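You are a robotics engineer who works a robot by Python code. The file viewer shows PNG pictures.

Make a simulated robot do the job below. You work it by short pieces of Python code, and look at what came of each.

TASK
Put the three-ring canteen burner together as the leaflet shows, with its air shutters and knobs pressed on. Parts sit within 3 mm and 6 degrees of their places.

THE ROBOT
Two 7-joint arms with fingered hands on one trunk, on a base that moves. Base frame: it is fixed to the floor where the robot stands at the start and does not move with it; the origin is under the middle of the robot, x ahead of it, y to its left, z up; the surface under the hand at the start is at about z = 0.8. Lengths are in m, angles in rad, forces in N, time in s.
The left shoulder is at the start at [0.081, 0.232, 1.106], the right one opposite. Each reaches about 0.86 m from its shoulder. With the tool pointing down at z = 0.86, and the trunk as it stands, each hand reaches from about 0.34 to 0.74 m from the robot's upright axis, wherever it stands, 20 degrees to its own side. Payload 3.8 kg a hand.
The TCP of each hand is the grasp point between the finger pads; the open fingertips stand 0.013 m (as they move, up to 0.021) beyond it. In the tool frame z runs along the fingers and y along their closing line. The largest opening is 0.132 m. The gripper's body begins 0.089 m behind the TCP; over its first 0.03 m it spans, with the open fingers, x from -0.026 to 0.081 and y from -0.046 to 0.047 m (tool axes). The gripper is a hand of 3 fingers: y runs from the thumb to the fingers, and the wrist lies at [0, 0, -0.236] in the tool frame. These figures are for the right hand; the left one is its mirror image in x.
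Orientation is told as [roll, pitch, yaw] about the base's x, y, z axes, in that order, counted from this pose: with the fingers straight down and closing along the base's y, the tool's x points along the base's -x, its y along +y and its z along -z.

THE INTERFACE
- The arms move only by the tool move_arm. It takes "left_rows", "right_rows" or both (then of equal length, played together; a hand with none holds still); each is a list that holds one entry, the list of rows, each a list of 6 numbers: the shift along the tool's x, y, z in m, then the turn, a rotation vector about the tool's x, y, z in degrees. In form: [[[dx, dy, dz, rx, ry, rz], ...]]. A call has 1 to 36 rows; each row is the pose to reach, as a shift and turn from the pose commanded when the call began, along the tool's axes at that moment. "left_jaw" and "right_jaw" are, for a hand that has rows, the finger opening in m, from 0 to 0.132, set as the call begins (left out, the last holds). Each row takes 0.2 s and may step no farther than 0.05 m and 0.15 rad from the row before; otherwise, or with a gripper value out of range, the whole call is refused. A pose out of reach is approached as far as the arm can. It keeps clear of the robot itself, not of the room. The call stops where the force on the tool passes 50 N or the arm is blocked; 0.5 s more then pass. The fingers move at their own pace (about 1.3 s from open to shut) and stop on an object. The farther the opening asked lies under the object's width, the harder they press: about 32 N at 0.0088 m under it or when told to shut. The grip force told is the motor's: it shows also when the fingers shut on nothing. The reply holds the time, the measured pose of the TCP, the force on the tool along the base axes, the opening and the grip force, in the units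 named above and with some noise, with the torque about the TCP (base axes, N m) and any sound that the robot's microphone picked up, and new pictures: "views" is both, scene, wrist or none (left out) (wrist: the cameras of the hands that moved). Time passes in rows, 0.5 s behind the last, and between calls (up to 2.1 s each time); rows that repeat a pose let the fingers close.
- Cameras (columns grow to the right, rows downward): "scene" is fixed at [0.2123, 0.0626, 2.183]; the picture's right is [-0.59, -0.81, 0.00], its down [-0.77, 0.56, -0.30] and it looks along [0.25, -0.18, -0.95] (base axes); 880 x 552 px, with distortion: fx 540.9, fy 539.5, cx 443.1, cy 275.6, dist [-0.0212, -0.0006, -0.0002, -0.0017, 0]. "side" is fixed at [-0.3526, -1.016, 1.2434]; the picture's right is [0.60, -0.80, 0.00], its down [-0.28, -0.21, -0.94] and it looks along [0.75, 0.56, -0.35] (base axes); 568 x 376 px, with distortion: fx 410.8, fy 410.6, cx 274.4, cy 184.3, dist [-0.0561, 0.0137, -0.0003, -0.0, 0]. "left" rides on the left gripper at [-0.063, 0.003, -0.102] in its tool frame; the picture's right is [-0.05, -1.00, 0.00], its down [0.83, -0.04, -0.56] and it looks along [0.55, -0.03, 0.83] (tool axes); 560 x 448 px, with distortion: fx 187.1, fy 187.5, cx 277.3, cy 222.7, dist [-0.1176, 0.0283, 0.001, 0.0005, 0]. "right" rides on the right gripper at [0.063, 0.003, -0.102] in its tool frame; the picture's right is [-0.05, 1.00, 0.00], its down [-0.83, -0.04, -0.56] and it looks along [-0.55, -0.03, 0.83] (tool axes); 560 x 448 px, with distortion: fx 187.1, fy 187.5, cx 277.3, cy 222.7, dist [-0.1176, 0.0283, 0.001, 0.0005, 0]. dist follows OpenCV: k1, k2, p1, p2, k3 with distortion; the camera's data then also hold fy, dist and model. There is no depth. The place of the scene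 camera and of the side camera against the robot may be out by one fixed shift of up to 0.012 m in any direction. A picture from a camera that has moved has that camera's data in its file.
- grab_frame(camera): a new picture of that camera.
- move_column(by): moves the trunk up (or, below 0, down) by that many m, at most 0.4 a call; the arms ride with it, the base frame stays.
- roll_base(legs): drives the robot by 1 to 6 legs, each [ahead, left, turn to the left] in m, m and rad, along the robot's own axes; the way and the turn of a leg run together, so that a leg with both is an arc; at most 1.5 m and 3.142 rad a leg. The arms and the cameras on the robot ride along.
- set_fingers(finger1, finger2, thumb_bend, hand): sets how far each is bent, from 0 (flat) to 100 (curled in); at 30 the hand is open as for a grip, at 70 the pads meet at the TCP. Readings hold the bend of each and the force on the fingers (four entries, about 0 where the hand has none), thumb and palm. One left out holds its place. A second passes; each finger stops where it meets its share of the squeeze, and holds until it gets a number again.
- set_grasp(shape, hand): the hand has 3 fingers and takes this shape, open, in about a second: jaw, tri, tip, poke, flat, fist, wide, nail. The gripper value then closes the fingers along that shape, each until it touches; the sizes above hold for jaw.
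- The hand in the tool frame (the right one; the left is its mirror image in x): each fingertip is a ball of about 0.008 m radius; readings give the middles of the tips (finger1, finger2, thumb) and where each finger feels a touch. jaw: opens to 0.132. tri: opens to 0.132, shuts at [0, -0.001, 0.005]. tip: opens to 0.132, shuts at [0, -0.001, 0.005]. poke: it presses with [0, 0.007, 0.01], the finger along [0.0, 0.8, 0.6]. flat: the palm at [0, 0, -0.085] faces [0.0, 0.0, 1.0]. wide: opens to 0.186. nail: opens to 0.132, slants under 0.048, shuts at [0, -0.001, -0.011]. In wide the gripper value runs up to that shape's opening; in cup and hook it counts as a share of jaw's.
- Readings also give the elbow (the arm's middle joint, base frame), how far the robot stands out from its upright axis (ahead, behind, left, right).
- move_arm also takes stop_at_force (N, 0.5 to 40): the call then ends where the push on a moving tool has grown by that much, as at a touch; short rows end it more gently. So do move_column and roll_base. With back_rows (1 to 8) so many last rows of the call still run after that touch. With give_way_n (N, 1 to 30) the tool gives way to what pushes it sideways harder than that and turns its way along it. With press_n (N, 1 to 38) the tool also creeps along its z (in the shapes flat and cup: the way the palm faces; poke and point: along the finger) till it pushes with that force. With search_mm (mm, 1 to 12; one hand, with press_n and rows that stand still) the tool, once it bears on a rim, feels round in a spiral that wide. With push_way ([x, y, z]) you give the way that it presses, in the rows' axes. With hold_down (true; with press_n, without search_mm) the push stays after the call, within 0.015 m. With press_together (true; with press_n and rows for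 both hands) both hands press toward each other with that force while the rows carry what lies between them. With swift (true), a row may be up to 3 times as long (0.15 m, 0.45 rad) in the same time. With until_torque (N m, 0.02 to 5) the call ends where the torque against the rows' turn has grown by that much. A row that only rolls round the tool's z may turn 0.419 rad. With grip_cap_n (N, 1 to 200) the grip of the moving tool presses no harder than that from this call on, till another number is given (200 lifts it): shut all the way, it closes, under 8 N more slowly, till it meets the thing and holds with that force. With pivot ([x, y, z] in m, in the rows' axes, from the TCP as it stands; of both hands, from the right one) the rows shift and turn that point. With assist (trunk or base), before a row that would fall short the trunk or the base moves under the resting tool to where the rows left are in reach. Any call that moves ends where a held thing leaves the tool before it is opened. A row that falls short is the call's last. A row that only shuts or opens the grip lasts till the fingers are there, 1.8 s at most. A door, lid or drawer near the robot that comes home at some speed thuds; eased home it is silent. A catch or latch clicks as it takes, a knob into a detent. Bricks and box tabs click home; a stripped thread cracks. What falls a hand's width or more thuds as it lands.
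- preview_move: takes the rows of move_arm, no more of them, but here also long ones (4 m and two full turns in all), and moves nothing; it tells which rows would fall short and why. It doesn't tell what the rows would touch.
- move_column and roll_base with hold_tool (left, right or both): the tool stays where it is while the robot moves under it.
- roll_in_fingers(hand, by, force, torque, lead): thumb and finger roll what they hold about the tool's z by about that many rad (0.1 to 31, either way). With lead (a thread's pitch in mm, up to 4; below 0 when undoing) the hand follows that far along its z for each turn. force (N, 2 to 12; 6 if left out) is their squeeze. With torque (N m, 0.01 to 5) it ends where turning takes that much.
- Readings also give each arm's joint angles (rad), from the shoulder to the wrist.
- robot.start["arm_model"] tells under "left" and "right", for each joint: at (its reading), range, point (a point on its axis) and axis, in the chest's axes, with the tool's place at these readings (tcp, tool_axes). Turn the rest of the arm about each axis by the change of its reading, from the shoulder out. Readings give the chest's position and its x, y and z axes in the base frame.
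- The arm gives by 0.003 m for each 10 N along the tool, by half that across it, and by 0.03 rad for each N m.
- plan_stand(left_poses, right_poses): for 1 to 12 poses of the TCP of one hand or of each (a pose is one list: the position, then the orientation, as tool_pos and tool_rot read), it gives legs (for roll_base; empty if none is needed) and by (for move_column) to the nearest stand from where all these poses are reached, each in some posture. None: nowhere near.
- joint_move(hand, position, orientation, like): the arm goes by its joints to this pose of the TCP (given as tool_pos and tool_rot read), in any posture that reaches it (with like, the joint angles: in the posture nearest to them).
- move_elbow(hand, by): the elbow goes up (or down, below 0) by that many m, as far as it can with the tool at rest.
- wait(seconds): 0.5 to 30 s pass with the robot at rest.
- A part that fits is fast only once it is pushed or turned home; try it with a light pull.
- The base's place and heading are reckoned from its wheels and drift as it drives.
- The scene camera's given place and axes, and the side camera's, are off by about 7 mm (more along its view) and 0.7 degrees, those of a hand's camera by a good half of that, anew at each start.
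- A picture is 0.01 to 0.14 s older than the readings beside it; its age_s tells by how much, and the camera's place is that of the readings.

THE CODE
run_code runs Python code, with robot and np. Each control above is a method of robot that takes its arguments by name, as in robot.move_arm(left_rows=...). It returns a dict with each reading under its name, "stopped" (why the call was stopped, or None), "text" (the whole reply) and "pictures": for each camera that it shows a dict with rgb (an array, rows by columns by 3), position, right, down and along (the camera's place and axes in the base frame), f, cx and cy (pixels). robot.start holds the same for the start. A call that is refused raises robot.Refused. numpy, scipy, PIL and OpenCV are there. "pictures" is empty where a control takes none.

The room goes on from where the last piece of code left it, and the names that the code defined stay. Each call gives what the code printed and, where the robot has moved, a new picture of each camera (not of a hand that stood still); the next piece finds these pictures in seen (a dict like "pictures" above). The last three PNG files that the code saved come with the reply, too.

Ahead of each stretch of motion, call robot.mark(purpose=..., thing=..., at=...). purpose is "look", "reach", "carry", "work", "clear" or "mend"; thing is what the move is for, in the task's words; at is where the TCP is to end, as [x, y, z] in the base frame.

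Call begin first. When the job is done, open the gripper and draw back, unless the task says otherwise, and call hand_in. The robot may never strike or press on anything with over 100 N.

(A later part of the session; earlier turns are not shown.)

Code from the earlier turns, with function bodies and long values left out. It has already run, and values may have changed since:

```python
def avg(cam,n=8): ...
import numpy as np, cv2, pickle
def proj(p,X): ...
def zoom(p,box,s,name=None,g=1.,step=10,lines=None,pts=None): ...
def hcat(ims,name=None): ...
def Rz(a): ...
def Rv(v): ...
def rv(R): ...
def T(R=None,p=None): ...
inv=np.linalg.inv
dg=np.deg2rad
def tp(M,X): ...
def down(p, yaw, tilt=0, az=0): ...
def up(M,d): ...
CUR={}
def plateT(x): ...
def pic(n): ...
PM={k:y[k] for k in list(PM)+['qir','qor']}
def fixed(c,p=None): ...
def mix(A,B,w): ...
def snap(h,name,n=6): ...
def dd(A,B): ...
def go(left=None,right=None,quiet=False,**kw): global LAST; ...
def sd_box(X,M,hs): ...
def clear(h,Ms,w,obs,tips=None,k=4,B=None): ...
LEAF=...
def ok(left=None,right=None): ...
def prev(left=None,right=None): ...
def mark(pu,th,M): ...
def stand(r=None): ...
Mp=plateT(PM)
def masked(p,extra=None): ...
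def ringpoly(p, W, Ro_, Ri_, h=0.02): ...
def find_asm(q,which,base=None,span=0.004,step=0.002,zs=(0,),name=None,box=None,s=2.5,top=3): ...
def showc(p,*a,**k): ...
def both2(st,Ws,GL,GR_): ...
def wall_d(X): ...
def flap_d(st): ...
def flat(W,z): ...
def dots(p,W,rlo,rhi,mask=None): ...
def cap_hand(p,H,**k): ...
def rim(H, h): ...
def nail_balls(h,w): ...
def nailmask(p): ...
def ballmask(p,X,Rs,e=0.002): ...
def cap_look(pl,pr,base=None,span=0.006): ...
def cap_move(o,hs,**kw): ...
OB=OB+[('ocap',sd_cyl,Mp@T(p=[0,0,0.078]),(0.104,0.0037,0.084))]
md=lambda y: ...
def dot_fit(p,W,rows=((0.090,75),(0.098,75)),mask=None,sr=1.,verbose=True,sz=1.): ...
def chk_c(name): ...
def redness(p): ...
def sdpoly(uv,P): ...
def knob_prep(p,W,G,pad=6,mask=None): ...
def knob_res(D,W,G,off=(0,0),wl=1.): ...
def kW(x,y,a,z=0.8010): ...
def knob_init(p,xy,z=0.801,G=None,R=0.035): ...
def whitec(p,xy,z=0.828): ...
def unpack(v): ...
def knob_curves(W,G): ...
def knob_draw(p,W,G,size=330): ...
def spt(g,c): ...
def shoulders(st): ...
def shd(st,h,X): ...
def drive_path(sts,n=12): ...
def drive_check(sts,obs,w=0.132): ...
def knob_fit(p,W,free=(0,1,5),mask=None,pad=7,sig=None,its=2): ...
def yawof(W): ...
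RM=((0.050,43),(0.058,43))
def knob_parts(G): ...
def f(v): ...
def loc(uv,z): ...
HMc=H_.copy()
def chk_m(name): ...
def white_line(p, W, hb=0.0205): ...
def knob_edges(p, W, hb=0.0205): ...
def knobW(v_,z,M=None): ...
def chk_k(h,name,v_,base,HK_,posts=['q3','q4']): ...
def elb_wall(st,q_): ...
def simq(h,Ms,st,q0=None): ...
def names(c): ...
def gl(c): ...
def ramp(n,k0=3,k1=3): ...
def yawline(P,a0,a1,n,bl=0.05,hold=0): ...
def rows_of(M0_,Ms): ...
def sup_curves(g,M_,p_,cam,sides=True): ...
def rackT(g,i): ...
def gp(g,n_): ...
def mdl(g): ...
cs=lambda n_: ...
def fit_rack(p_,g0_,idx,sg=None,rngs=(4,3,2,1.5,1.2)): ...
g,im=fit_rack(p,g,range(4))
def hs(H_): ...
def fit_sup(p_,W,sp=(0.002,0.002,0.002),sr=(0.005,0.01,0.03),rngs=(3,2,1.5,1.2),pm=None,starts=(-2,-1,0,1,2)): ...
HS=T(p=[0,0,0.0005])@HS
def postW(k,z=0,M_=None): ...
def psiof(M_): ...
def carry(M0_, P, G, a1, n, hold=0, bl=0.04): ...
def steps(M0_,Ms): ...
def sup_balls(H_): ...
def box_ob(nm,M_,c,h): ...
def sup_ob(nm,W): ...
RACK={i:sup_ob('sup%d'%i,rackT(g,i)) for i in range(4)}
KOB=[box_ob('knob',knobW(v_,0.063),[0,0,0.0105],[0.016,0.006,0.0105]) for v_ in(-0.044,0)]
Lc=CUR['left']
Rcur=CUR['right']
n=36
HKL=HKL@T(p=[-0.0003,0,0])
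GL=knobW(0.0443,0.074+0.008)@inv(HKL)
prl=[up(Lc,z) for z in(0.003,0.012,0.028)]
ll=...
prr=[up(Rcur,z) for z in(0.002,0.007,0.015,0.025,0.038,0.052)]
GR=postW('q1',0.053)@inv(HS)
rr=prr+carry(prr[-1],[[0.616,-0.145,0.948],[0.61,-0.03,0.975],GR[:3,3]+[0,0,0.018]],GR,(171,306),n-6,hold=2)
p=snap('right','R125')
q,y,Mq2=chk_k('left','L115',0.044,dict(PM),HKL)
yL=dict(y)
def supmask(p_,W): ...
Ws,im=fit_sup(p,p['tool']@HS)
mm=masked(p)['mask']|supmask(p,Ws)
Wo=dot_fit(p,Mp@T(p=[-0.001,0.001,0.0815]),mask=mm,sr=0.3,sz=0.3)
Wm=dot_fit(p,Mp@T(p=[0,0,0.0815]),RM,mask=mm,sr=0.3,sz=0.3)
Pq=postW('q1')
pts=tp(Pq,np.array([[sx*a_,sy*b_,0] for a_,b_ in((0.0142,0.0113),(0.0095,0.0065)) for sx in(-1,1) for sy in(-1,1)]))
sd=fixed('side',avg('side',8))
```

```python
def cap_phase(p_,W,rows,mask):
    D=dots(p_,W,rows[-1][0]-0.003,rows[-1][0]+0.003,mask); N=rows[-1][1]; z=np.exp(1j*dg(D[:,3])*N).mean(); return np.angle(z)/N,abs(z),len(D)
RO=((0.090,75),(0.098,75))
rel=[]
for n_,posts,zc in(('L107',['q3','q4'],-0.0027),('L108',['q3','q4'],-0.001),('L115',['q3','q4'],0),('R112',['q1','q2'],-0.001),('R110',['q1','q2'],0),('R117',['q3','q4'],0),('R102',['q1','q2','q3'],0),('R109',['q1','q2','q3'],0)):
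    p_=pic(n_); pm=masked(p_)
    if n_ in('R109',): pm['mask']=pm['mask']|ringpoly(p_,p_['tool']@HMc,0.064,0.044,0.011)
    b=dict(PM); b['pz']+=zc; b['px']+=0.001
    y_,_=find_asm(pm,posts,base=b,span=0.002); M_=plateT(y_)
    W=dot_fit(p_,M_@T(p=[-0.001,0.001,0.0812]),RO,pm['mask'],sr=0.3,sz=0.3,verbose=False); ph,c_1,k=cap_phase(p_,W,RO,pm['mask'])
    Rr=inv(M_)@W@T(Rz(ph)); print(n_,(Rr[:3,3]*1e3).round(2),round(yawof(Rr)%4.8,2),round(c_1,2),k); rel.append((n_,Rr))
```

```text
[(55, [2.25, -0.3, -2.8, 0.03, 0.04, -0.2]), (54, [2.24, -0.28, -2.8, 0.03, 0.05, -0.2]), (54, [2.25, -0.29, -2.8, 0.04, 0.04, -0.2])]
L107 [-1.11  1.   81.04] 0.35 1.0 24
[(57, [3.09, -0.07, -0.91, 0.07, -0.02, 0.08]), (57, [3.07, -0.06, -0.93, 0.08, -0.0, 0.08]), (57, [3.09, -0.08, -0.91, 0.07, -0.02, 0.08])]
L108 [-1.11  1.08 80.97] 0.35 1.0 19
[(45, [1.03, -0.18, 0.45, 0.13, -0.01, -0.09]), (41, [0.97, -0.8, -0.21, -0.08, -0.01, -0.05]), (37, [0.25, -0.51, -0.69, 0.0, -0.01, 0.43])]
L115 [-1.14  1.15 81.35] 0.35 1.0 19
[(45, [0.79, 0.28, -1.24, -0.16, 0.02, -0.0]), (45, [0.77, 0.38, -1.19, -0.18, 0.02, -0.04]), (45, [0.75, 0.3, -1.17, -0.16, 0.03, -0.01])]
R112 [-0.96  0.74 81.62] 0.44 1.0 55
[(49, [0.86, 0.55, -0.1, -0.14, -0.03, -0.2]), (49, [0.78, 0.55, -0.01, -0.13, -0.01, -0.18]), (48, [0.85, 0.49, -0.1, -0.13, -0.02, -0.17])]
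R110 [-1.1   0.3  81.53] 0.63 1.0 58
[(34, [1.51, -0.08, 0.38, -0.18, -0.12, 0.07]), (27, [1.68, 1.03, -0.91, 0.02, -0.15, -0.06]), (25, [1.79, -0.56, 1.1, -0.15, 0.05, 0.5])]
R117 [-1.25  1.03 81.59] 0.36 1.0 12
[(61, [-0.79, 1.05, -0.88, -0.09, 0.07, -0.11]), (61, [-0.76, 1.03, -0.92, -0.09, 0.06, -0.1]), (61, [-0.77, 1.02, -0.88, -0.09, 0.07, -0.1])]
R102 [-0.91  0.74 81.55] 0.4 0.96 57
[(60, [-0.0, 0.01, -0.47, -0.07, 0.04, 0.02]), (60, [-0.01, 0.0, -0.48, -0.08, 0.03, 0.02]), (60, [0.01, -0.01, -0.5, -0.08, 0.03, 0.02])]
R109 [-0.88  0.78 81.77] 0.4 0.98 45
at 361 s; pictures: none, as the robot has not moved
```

```python
OCF=kW(-0.00095,0.0008,dg(0.41),0.0815); OCN=kW(-0.00112,0.00107,dg(0.35),0.0812)
def plate_caps(p_,M0_,mask,OC):
    W=dot_fit(p_,M0_@OC,RO,mask,sr=0.3,sz=0.3,verbose=False); W=dot_fit(p_,W,RO,mask,sr=0.05,sz=0.3); ph,c_1,k=cap_phase(p_,W,RO,mask); assert c_1>0.9
    return W@T(Rz(ph))@inv(OC)
def chk_s(name,k,M0_,H_,take=True,show_=True):
    p_=snap('right',name) if take else pic(name)
    Ws,im=fit_sup(p_,p_['tool']@H_,starts=(-1,0,1)); H2=inv(p_['tool'])@Ws
    mm=masked(p_)['mask']|supmask(p_,Ws)
    M_=plate_caps(p_,M0_,mm,OCF if k in('q1','q2') else OCN); Pq=postW(k,0,M_); Rl=inv(Pq)@Ws
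    print('in tool',*hs(H2),'| plate shift',dd(M_,Mp)); print('top in post frame',(Rl[:3,3]*1e3).round(2),'tenon end',(tp(Rl,np.array([[0,0,-0.038]]))[0]*1e3).round(2),'rot',np.degrees(rv(Rl[:3,:3])).round(2))
    if show_:
        pts=tp(Pq,np.array([[sx*a_,sy*b_,z_] for a_,b_,z_ in((0.0142,0.0113,0),(0.0095,0.0065,0),(0.0142,0.0113,-0.03),(0.0142,0.0113,-0.06)) for sx in(-1,1) for sy in(-1,1)]))
        sd=fixed('side',avg('side',8)); uv=proj(sd,postW(k)[:3,3])
        hcat([im,zoom(p_,(235,135,315,235),8,g=0.5,pts=pts,step=5),zoom(sd,(uv[0]-32,uv[1]-38,uv[0]+32,uv[1]+37),10.5,g=0.6)],'a.png')
    return p_,M_,H2,Rl
p,MqR,H2,Rl=chk_s('R125','q1',T(p=[0.0015,0.0026,-0.002])@Mp,HS,take=False)
```

```text
score 16.2
dots 59 median px 0.05
Traceback (most recent call last):
  File "code320", line 16, in <module>
    p,MqR,H2,Rl=chk_s('R125','q1',T(p=[0.0015,0.0026,-0.002])@Mp,HS,take=False)
                ~~~~~^^^^^^^^^^^^^^^^^^^^^^^^^^^^^^^^^^^^^^^^^^^^^^^^^^^^^^^^^^
  File "code320", line 9, in chk_s
    M_=plate_caps(p_,M0_,mm,OCF if k in('q1','q2') else OCN); Pq=postW(k,0,M_); Rl=inv(Pq)@Ws
  File "code320", line 3, in plate_caps
    W=dot_fit(p_,M0_@OC,RO,mask,sr=0.3,sz=0.3,verbose=False); W=dot_fit(p_,W,RO,mask,sr=0.05,sz=0.3); ph,c_1,k=cap_phase(p_,W,RO,mask); assert c_1>0.9
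                                                                                                                                               ^^^^^^^
AssertionError
at 361 s; pictures: none, as the robot has not moved
```

```python
def cap_phase(p_,W,rows,mask):
    D=dots(p_,W,rows[-1][0]-0.001,rows[-1][0]+0.001,mask); N=rows[-1][1]; e=np.exp(1j*dg(D[:,3])*N); z=e.mean(); k=np.abs(np.angle(e/z))<0.7; z=e[k].mean(); return np.angle(z)/N,abs(z)*(k.mean()>0.6),k.sum()
p,MqR,H2,Rl=chk_s('R125','q1',T(p=[0.0015,0.0026,-0.002])@Mp,HS,take=False)
```

```text
score 16.2
dots 59 median px 0.05
in tool [ 0.42  0.27 -2.28] [-0.   -0.11  1.73] | plate shift [ 1.8   3.1  -2.28  0.12 -0.24 -0.09]
top in post frame [-1.36  2.42 55.75] tenon end [-1.36  2.6  17.75] rot [ 0.26 -0.01  0.25]
at 361 s; pictures: a.png
```

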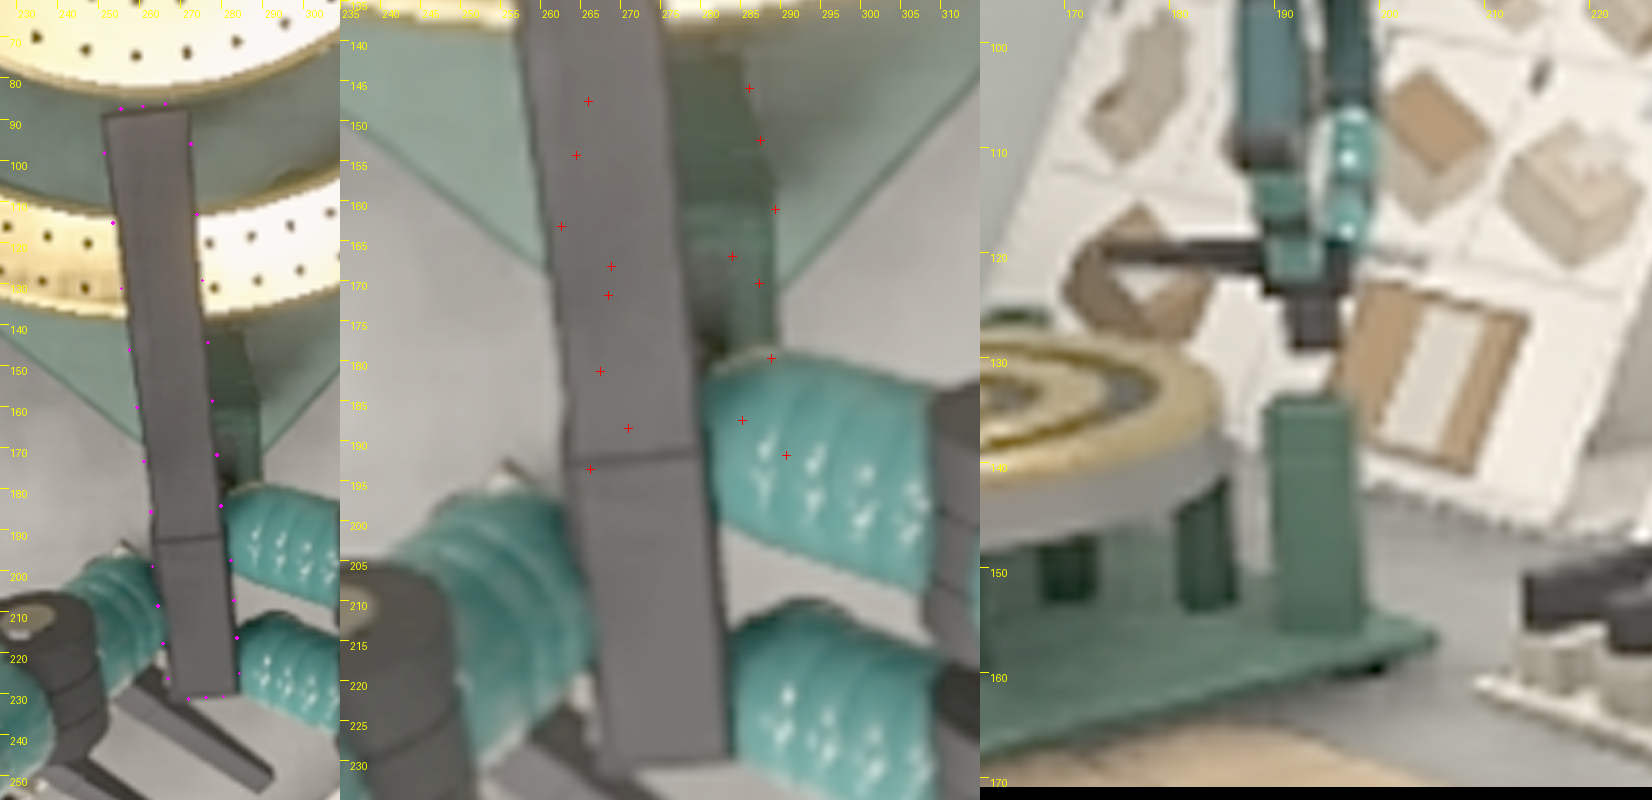

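```python
HS=H2.copy()
Pq=postW('q1',0,MqR); Wn=p['tool']@HS
GR=T(p=Pq[:3,:3]@np.array([0.00125,-0.0023,0])+[0,0,-0.015])@CUR['right']
HKL=inv(q['tool'])@white_line(q,q['tool']@HKL)
Wk=q['tool']@HKL; Wt=T(p=Mp[:3,0]*0.0018+Mp[:3,1]*0.00035+[0,0,-0.0060])@Wk@T(Rz(dg(-1.2))); GL=Wt@inv(HKL)
f_=(0.3,0.62,0.88,1)
def lead(M0_,G,a):
    M_=mix(M0_,G,a); M_[:2,3]=M0_[:2,3]+(G[:2,3]-M0_[:2,3])*min(1,a*1.5); return M_
mark('carry','red knob and black pan support',GL)
r=go(left=[lead(CUR['left'],GL,a) for a in f_],right=[lead(CUR['right'],GR,a) for a in f_],stop_at_force=4)
q,yL,MqL=chk_k('left','L116',0.044,yL,HKL); import shutil; shutil.copy('a.png','b.png')
print('seated knob',(tp(inv(MqL),white_line(q,knobW(-0.044,0.063,MqL))[:3,3][None])[0]*1e3).round(2))
p,MqR,H2,Rl=chk_s('R126','q1',MqR,HS)
```

```text
t=362.6 stopped: None
  left pos [0.3854, 0.241, 0.9123] rot [0.0, 0.003, -0.151] F [0.6, -0.9, 1.0] M [0.0, 0.0, -0.01] w 0.0077 g 17.8
     q [1.868, 0.846, -1.206, 2.395, -1.475, 1.578, 0.319] elbow [0.4948, 0.5209, 1.1423] ff [7.8, 8.3, 0.0, 0.1, 16.8, 0.1]
  right pos [0.6415, 0.0609, 0.9348] rot [0.0, -0.002, -0.971] F [0.7, 0.3, -1.4] M [0.03, -0.04, 0.03] w 0.0083 g 17.9
     q [1.962, 0.853, -1.349, 1.436, -1.435, 1.569, -2.812] elbow [0.4364, -0.1605, 1.1667] ff [9.3, 7.8, 0.0, 0.0, 17.2, 0.0]
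  > left joints allow a turn about the tool's z of: [3.316, -2.618]
  > right joints allow a turn about the tool's z of: [5.934, -0.175]
     meas [0.3556 0.2497 0.9128] minus goal [ 0.01 -0.3   0.57  0.03  0.18 -0.04] 
     meas [0.6137 0.0724 0.9343] minus goal [-0.09 -0.61  0.62  0.06  0.02 -0.02] 
[(43, [1.44, 0.84, -0.01, 0.24, -0.04, -0.07]), (43, [1.44, 0.82, -0.0, 0.23, -0.04, -0.07]), (32, [0.62, 0.52, -1.23, 0.14, -0.0, 0.44])]
in hand [ 0.4   1.66 19.88] was [ 0.49  1.58 19.88] {'topnear': -15.51, 'topfar': 14.03, 'botnear': -16.22, 'side-1': -16.39, 'side1': 19.0}
knob in plate frame [-187.13   43.4    75.83] apparent [-187.04   43.48   75.83] -179.7
seated knob [-186.83  -44.17   63.  ]
score 17.5
dots 58 median px 0.05
in tool [ 0.35  0.19 -2.43] [-0.   -0.11  1.65] | plate shift [ 2.23  3.45 -1.51  0.06 -0.25 -0.02]
top in post frame [-0.32  1.06 40.  ] tenon end [-0.28  1.22  2.  ] rot [ 0.23 -0.06  0.11]
at 363 s; pictures: scene, right, left, side, b.png, a.png
```

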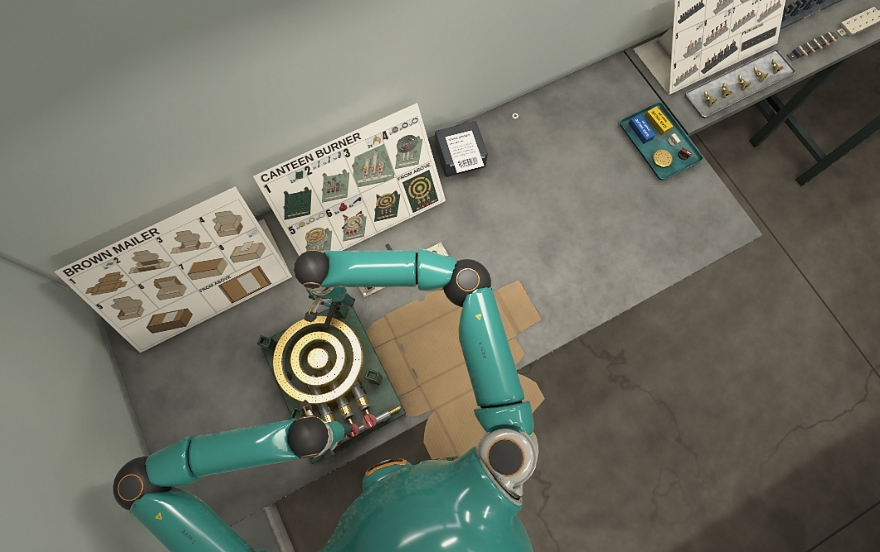

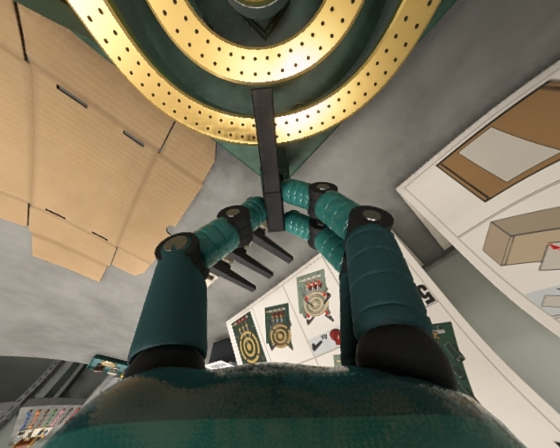

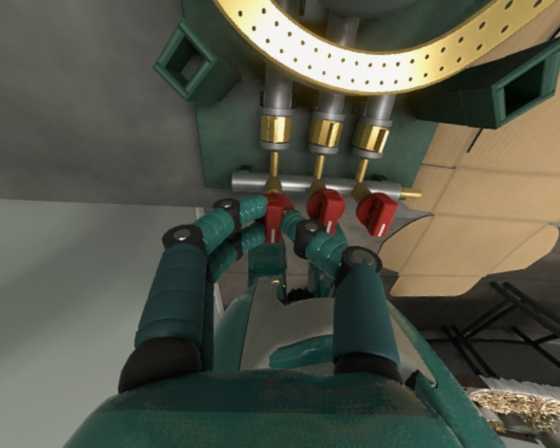

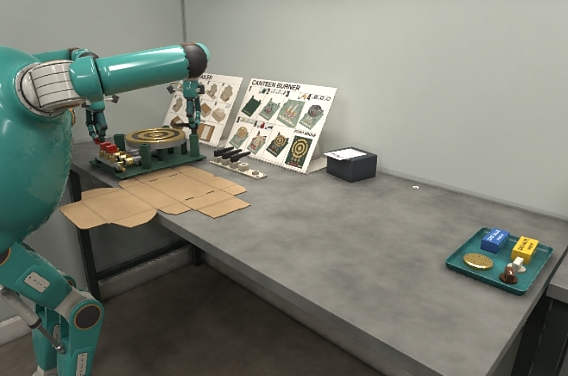

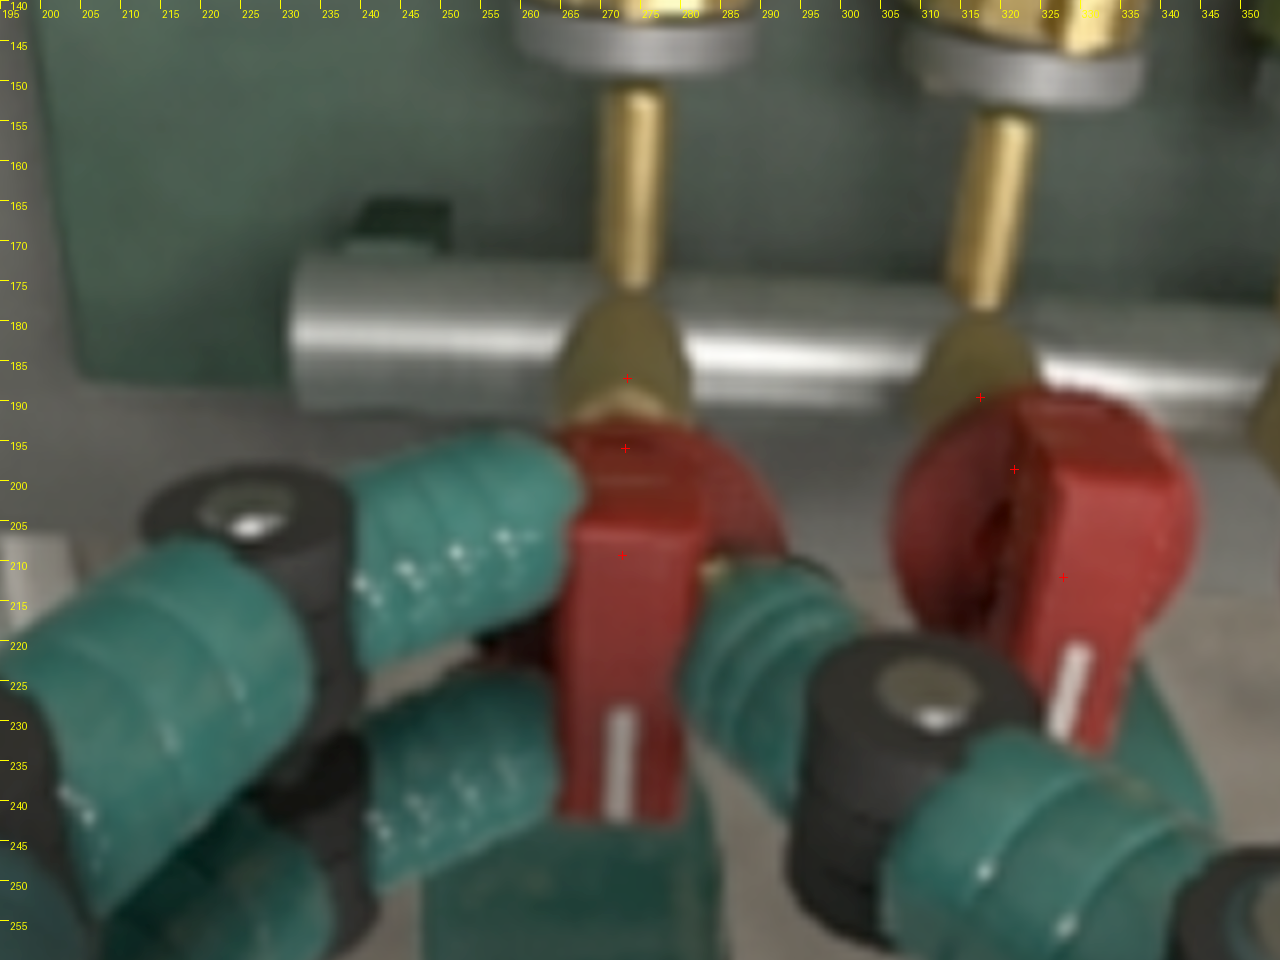

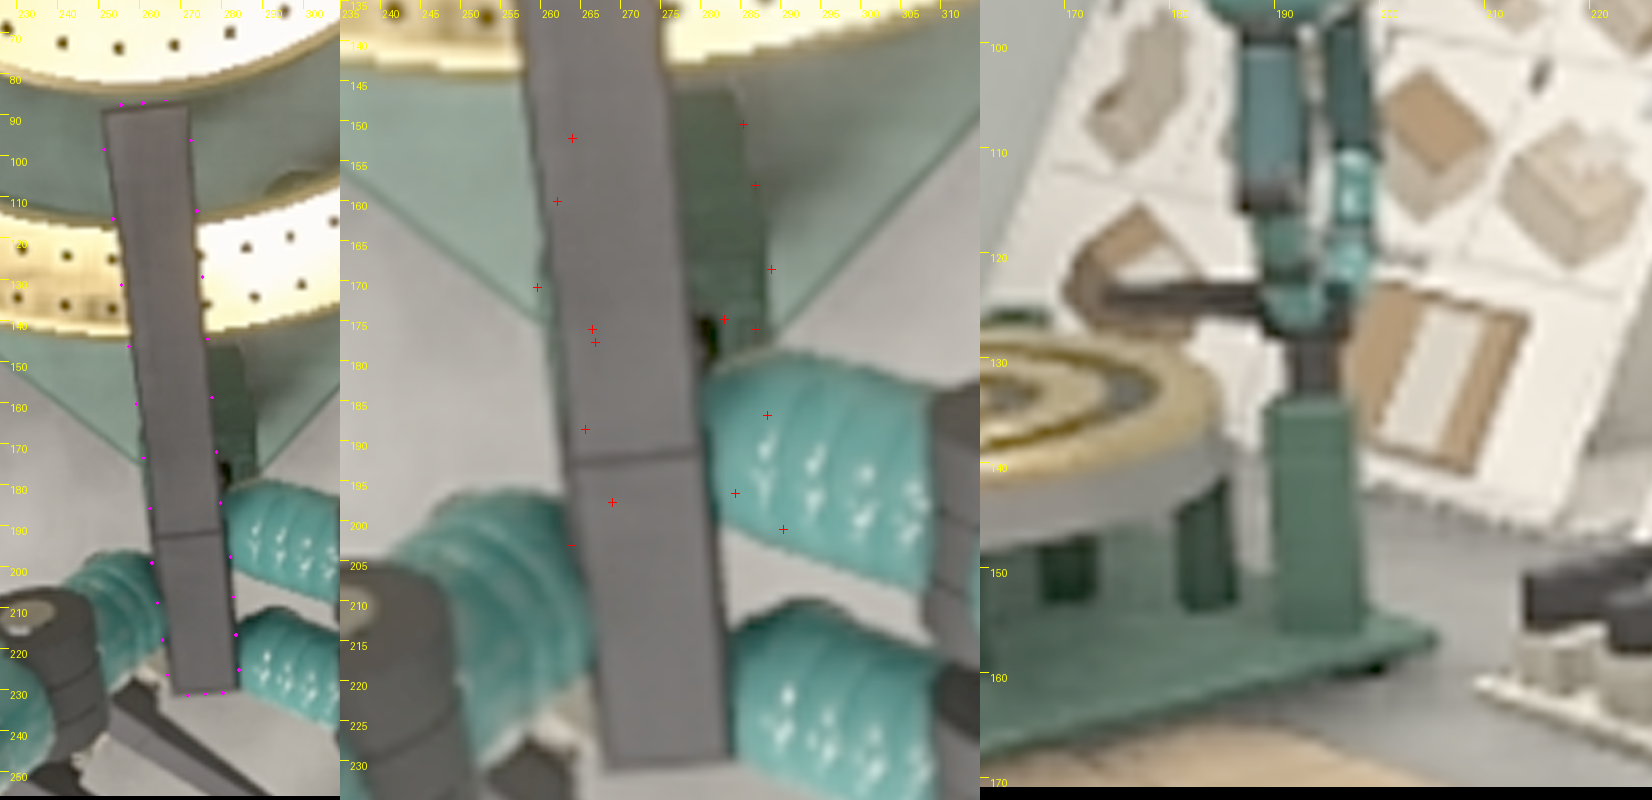

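```python
G1=T(p=Mp[:3,0]*0.0004+Mp[:3,1]*0.00075)@CUR['left']
ll=[up(G1,-z) for z in np.r_[0.0005,0.002,0.004,np.arange(0.0065,0.029,0.0025)]]
mark('work','red knob',up(G1,-0.013))
r=go(left=ll,stop_at_force=22,grip_cap_n=30)
print(r['left_fingertips'],r.get('left_touch'))
q,yL,MqL=chk_k('left','L117',0.044,yL,HKL)
```

```text
t=365.5 stopped: stopped in row 12 (left hand): the force on the tool changed by as much as was asked; the commanded pose now lies on the row's line, as far along as the tool got
  left pos [0.3855, 0.243, 0.8984] rot [-0.001, -0.005, -0.148] F [2.2, -0.3, 3.8] M [0.04, 0.01, 0.02] w 0.0092 g 29.7
     q [1.84, 0.84, -1.229, 2.402, -1.527, 1.573, 0.326] elbow [0.4953, 0.519, 1.1333] ff [15.2, 15.0, 0.0, 0.1, 31.1, 0.1]
  > left joints allow a turn about the tool's z of: [3.316, -2.618]
  > heard: snap
  > stopped in row 12 (left hand): the force on the tool changed by as much as was asked; the commanded pose now lies on the row's line, as far along as the tool got
     meas [0.3563 0.2514 0.8989] minus goal [ 0.19  0.71 13.16 -0.13 -0.27  0.08] RESYNC
[[-0.012, 0.0123, 0.0053], [0.0119, 0.0126, 0.0046], [-0.0006, -0.0099, 0.0032]] [[-0.0105, 0.007, 0.0052], [0.0123, 0.0081, 0.0055], [0.0008, -0.0046, 0.0042]]
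[(37, [1.34, 1.92, -0.19, 0.35, -0.08, -0.04]), (37, [1.34, 1.91, -0.2, 0.35, -0.08, -0.04]), (26, [0.61, 1.59, -1.15, 0.29, -0.09, 0.42])]
in hand [ 0.86  2.32 19.88] was [ 0.49  1.58 19.88] {'topnear': -15.46, 'topfar': 13.98, 'botnear': -15.42, 'side-1': -14.05, 'side1': 19.0}
knob in plate frame [-186.23   43.97   62.65] apparent [-186.61   44.71   62.65] -179.9
at 366 s; pictures: scene, left, side, a.png
```

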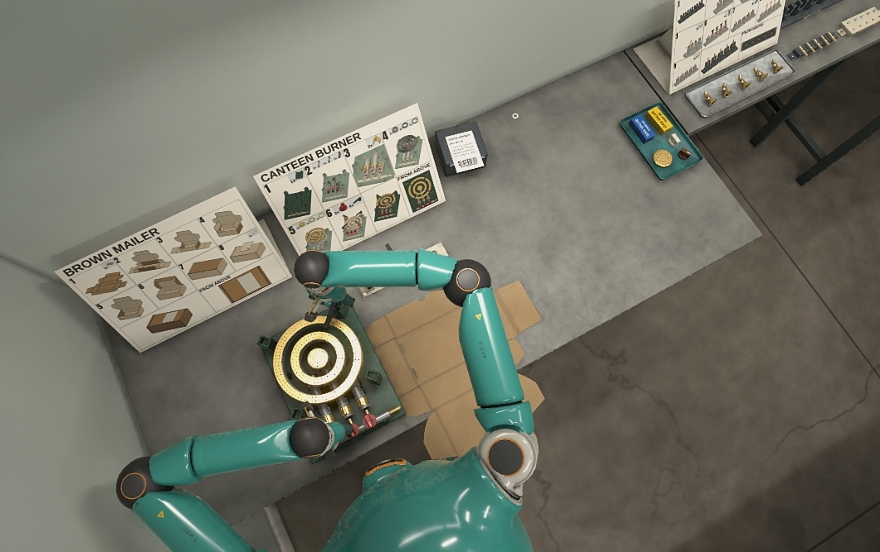

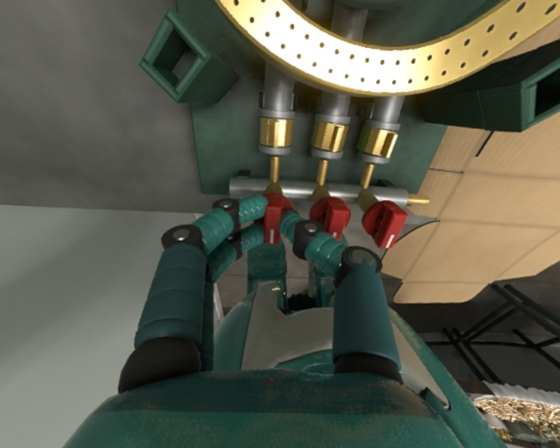

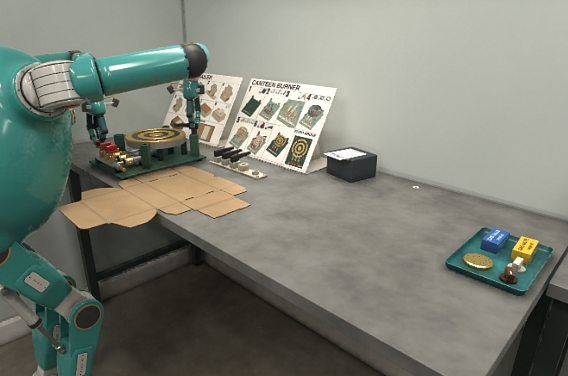

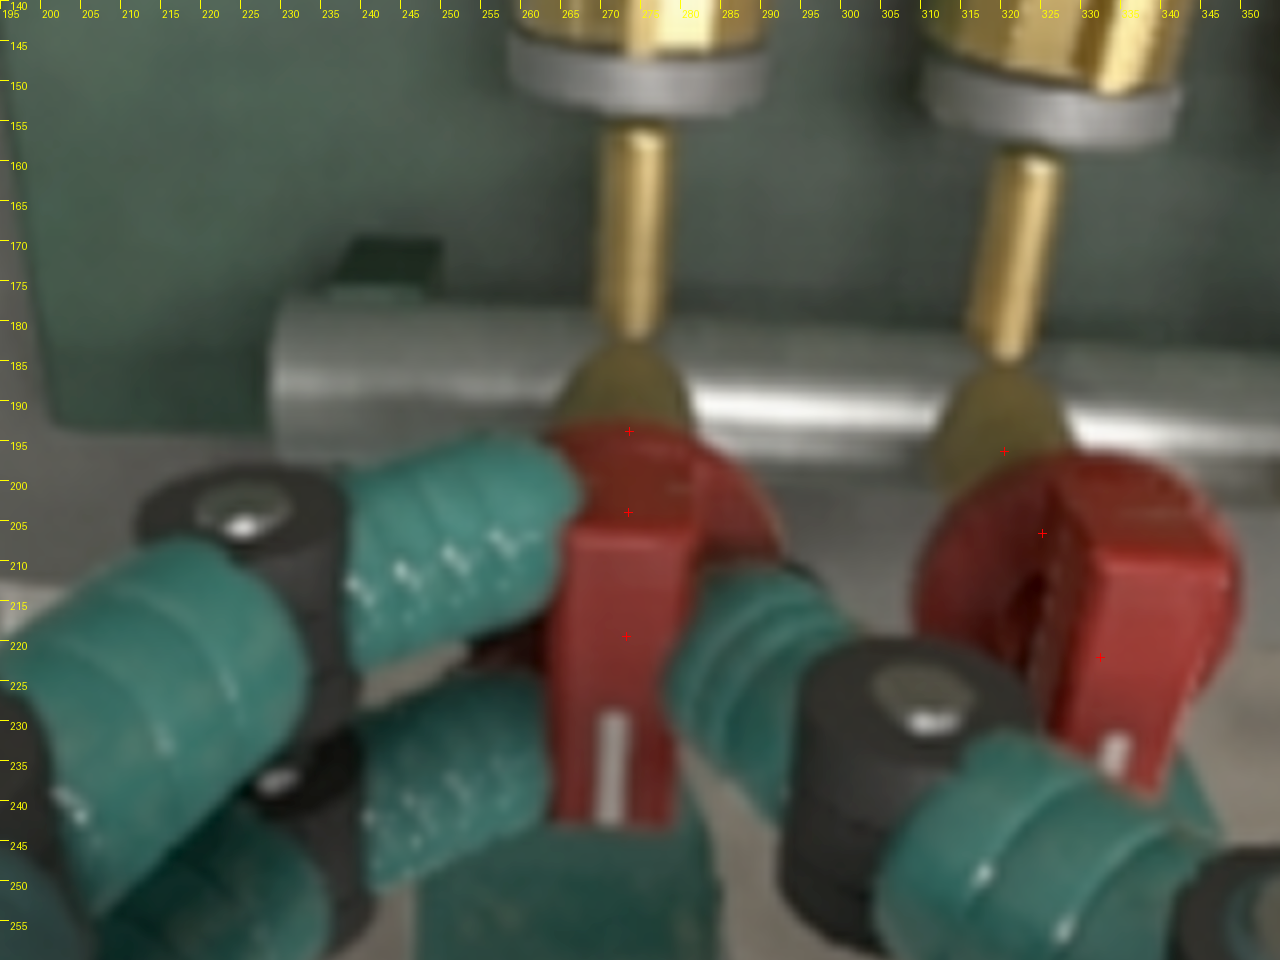

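```python
HS=H2.copy()
G1=T(p=Pq[:3,:3]@np.array([0.0002,-0.0010,0]))@CUR['right']
rr=[up(G1,-z) for z in np.r_[0.0005,0.002,0.004,0.007,0.0105,0.014,0.0165,0.0185,0.0205,0.0225,0.0245]]
GL=CUR['left']@T(p=[0,0.0016,-0.0005]); ll=[CUR['left'],mix(CUR['left'],GL,0.5)]+[GL]*(len(rr)-2)
mark('carry','black pan support',up(G1,-0.02))
r=go(left=ll,right=rr,left_jaw=0.019,stop_at_force=7)
print(r['left_fingertips'],r.get('left_touch'))
p,MqR,H2,Rl=chk_s('R127','q1',MqR,HS)
```

```text
t=368.9 stopped: stopped in row 11 (right hand): the force on the tool changed by as much as was asked; the commanded pose now lies on the row's line, as far along as the tool got
  left pos [0.3856, 0.2436, 0.8978] rot [-0.001, -0.003, -0.148] F [0.0, -0.7, 0.5] M [0.02, -0.02, 0.0] w 0.0181 g 0.0
     q [1.836, 0.845, -1.229, 2.409, -1.529, 1.571, 0.326] elbow [0.4955, 0.5224, 1.1313] ff [0.1, 0.1, 0.0, 0.1, 0.6, 0.0]
  right pos [0.6409, 0.062, 0.9162] rot [0.002, -0.001, -0.971] F [0.5, 0.0, 1.8] M [0.02, 0.02, -0.02] w 0.0076 g 18.2
     q [1.932, 0.843, -1.358, 1.438, -1.457, 1.539, -2.808] elbow [0.4385, -0.1602, 1.1567] ff [9.6, 7.9, 0.0, 0.1, 17.5, 0.1]
  > left joints allow a turn about the tool's z of: [3.316, -2.618]
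  > right joints allow a turn about the tool's z of: [6.283, -0.175]
  > stopped in row 11 (right hand): the force on the tool changed by as much as was asked; the commanded pose now lies on the row's line, as far along as the tool got
     meas [0.3556 0.252  0.8982] minus goal [-0.96 -1.03 -1.21  0.01  0.11 -0.01] RESYNC
     meas [0.6141 0.0739 0.9154] minus goal [-0.42  0.13  6.23  0.2   0.02  0.04] RESYNC
[[-0.0123, 0.0158, 0.0046], [0.0122, 0.0167, 0.0053], [-0.0005, -0.0154, 0.0031]] [None, None, [-0.0004, -0.0075, 0.0071]]
score 18.1
dots 56 median px 0.05
in tool [ 0.4   0.28 -2.38] [-0.01 -0.08  1.93] | plate shift [ 1.76  3.27  0.08  0.25 -0.19  0.  ]
top in post frame [ 0.5  -0.25 20.54] tenon end [  0.51  -0.12 -17.46] rot [ 0.2  -0.02  0.41]
at 369 s; pictures: scene, right, left, side, a.png
```

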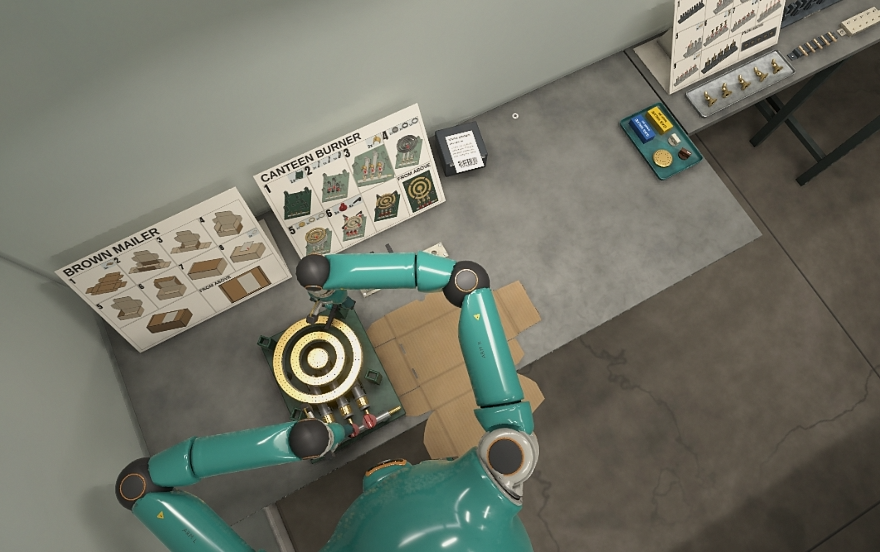

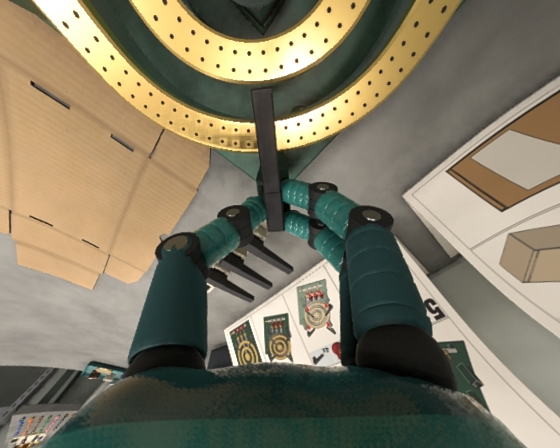

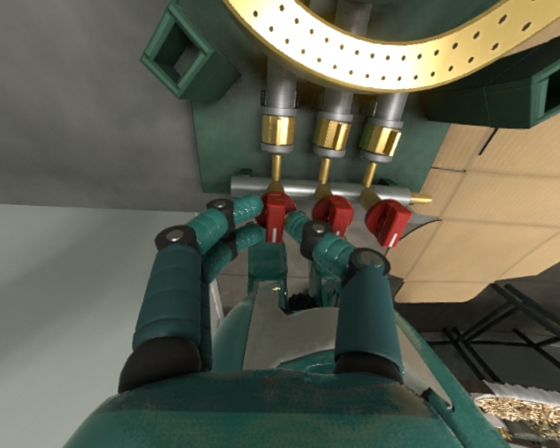

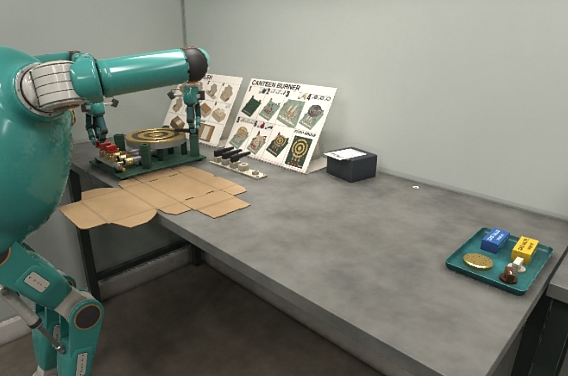

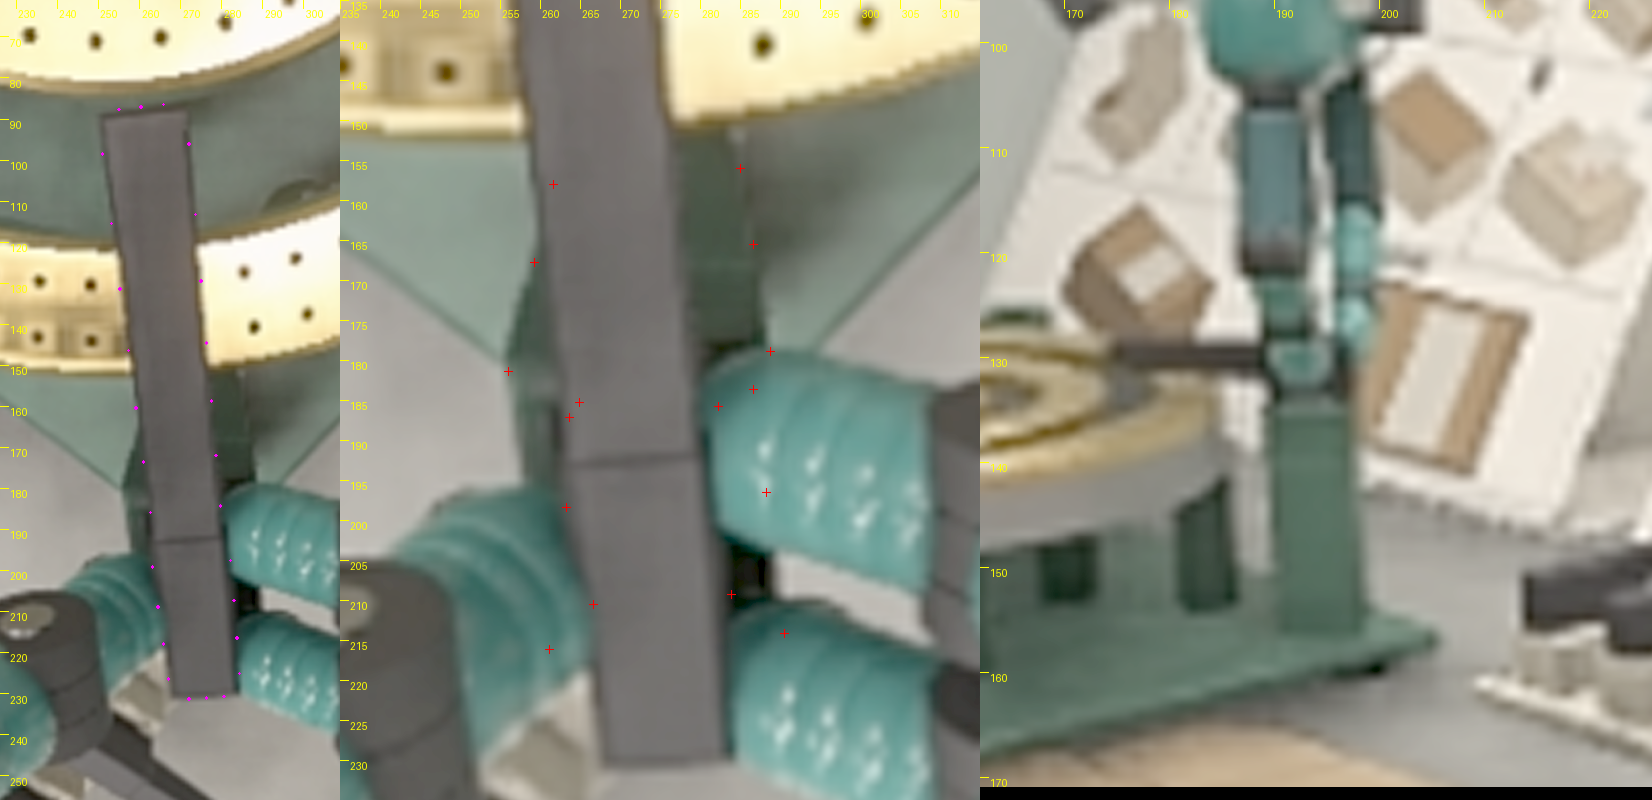

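```python
SUP=sup_ob('s_q1',postW('q1',0.020)); KOB=[box_ob('knob',knobW(v_,0.063),[0,0,0.0105],[0.016,0.006,0.0105]) for v_ in(-0.044,0,0.044)]
Lc=CUR['left']; Rcur=CUR['right']; n=28
def graspS(i,dz=0): return down(tp(rackT(g,i),np.array([[0,-0.0002,-0.001+dz]]))[0],np.degrees(g['a'])+180)
HR=graspS(1,0.024); PL=down([0.735,0.44,0.96],-8.6)
prl=[Lc]+[up(Lc,z) for z in(0.003,0.012,0.028)]; ll=prl+carry(prl[-1],[[0.365,0.25,0.965],[0.53,0.265,0.98],[0.67,0.36,0.975]],PL,(-8,-8),n-4,bl=0.08)
prr=[Rcur]+[up(Rcur,z) for z in(0.003,0.011,0.024)]; rr=prr+carry(prr[-1],[[0.615,0.06,0.958],[0.623,-0.08,0.93],HR[:3,3]+[0,0,0.02]],HR,(306,171),n-4,hold=1)
print(steps(Lc,ll),steps(Rcur,rr),simq('left',ll,stand()),simq('right',rr,stand()))
print(clear('left',ll[3:],0.02,OB+LEAF+KOB+SUP),clear('right',rr[3:],0.022,OB+LEAF+RACK[1]+RACK[2]+RACK[3]+SUP),min(np.linalg.norm(a[:3,3]-b[:3,3]) for a,b in zip(ll,rr)))
ok(ll,rr)
assert simq('left',ll,stand())[2]>0.04
mark('reach','black pan support',graspS(1))
r=go(left=ll,right=rr,right_jaw=0.021,left_jaw=0.023)
p=snap('right','R128')
g,im=fit_rack(p,g,[1,2,3]); print('support in tool',hs(inv(p['tool'])@rackT(g,1))); im.save('a.png')
```

```text
(np.float64(0.022), np.float64(0.0)) (np.float64(0.013), np.float64(0.116)) (array([ 1.8932,  0.9008, -1.1997,  0.8642, -1.5635,  1.7048, -1.2626]), np.float64(0.1), np.float64(0.049)) (array([ 1.8256,  1.1561, -1.4742,  1.3957, -1.4216,  1.4005, -0.8708]), np.float64(0.1), None)
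[('knob', 15.8), ('stem', 25.9), ('valve', 45.5), ('q4', 60.6)] [('s_q1', 12.0), ('sup1', 14.2), ('sup2', 17.6), ('q1', 29.2)] 0.2887967291073473
every row is in reach
t=375.6 stopped: None
  left pos [0.766, 0.4303, 0.96] rot [-0.005, 0.002, -0.159] F [0.4, 0.7, -0.2] M [0.01, -0.01, -0.02] w 0.0234 g 0.0
     q [1.881, 0.897, -1.176, 0.853, -1.578, 1.714, -1.272] elbow [0.4886, 0.5342, 1.1541] ff [0.0, 0.0, 0.0, 0.0, 0.0, 0.0]
  right pos [0.6499, -0.1223, 0.8707] rot [0.001, -0.001, 2.989] F [-0.6, 0.8, -0.6] M [-0.02, 0.02, -0.03] w 0.0199 g 0.1
     q [1.819, 1.157, -1.471, 1.395, -1.422, 1.401, -0.873] elbow [0.3832, -0.2501, 1.1533] ff [0.1, 0.1, 0.1, 0.0, 0.0, 0.1]
  > left joints allow a turn about the tool's z of: [1.745, -4.189]
  > right joints allow a turn about the tool's z of: [3.84, -2.094]
     meas [0.7353 0.4419 0.9596] minus goal [ 0.33  1.87 -0.37 -0.27  0.12 -0.03] 
     meas [ 0.6235 -0.1113  0.8707] minus goal [-0.2  -1.07 -0.55 -0.03  0.12 -0.06] 
x=0.6176(0.0002) y=-0.1533(0.0001) z=0.8505(0.0002) a=-0.1461(0.0019)
  n 97 median px 0.18 in 0.7px 0.95
support in tool (array([ 0.26, -1.16, 20.74]), array([-0.  , -0.11, -0.07]))
at 376 s; pictures: scene, right, left, side, a.png
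```

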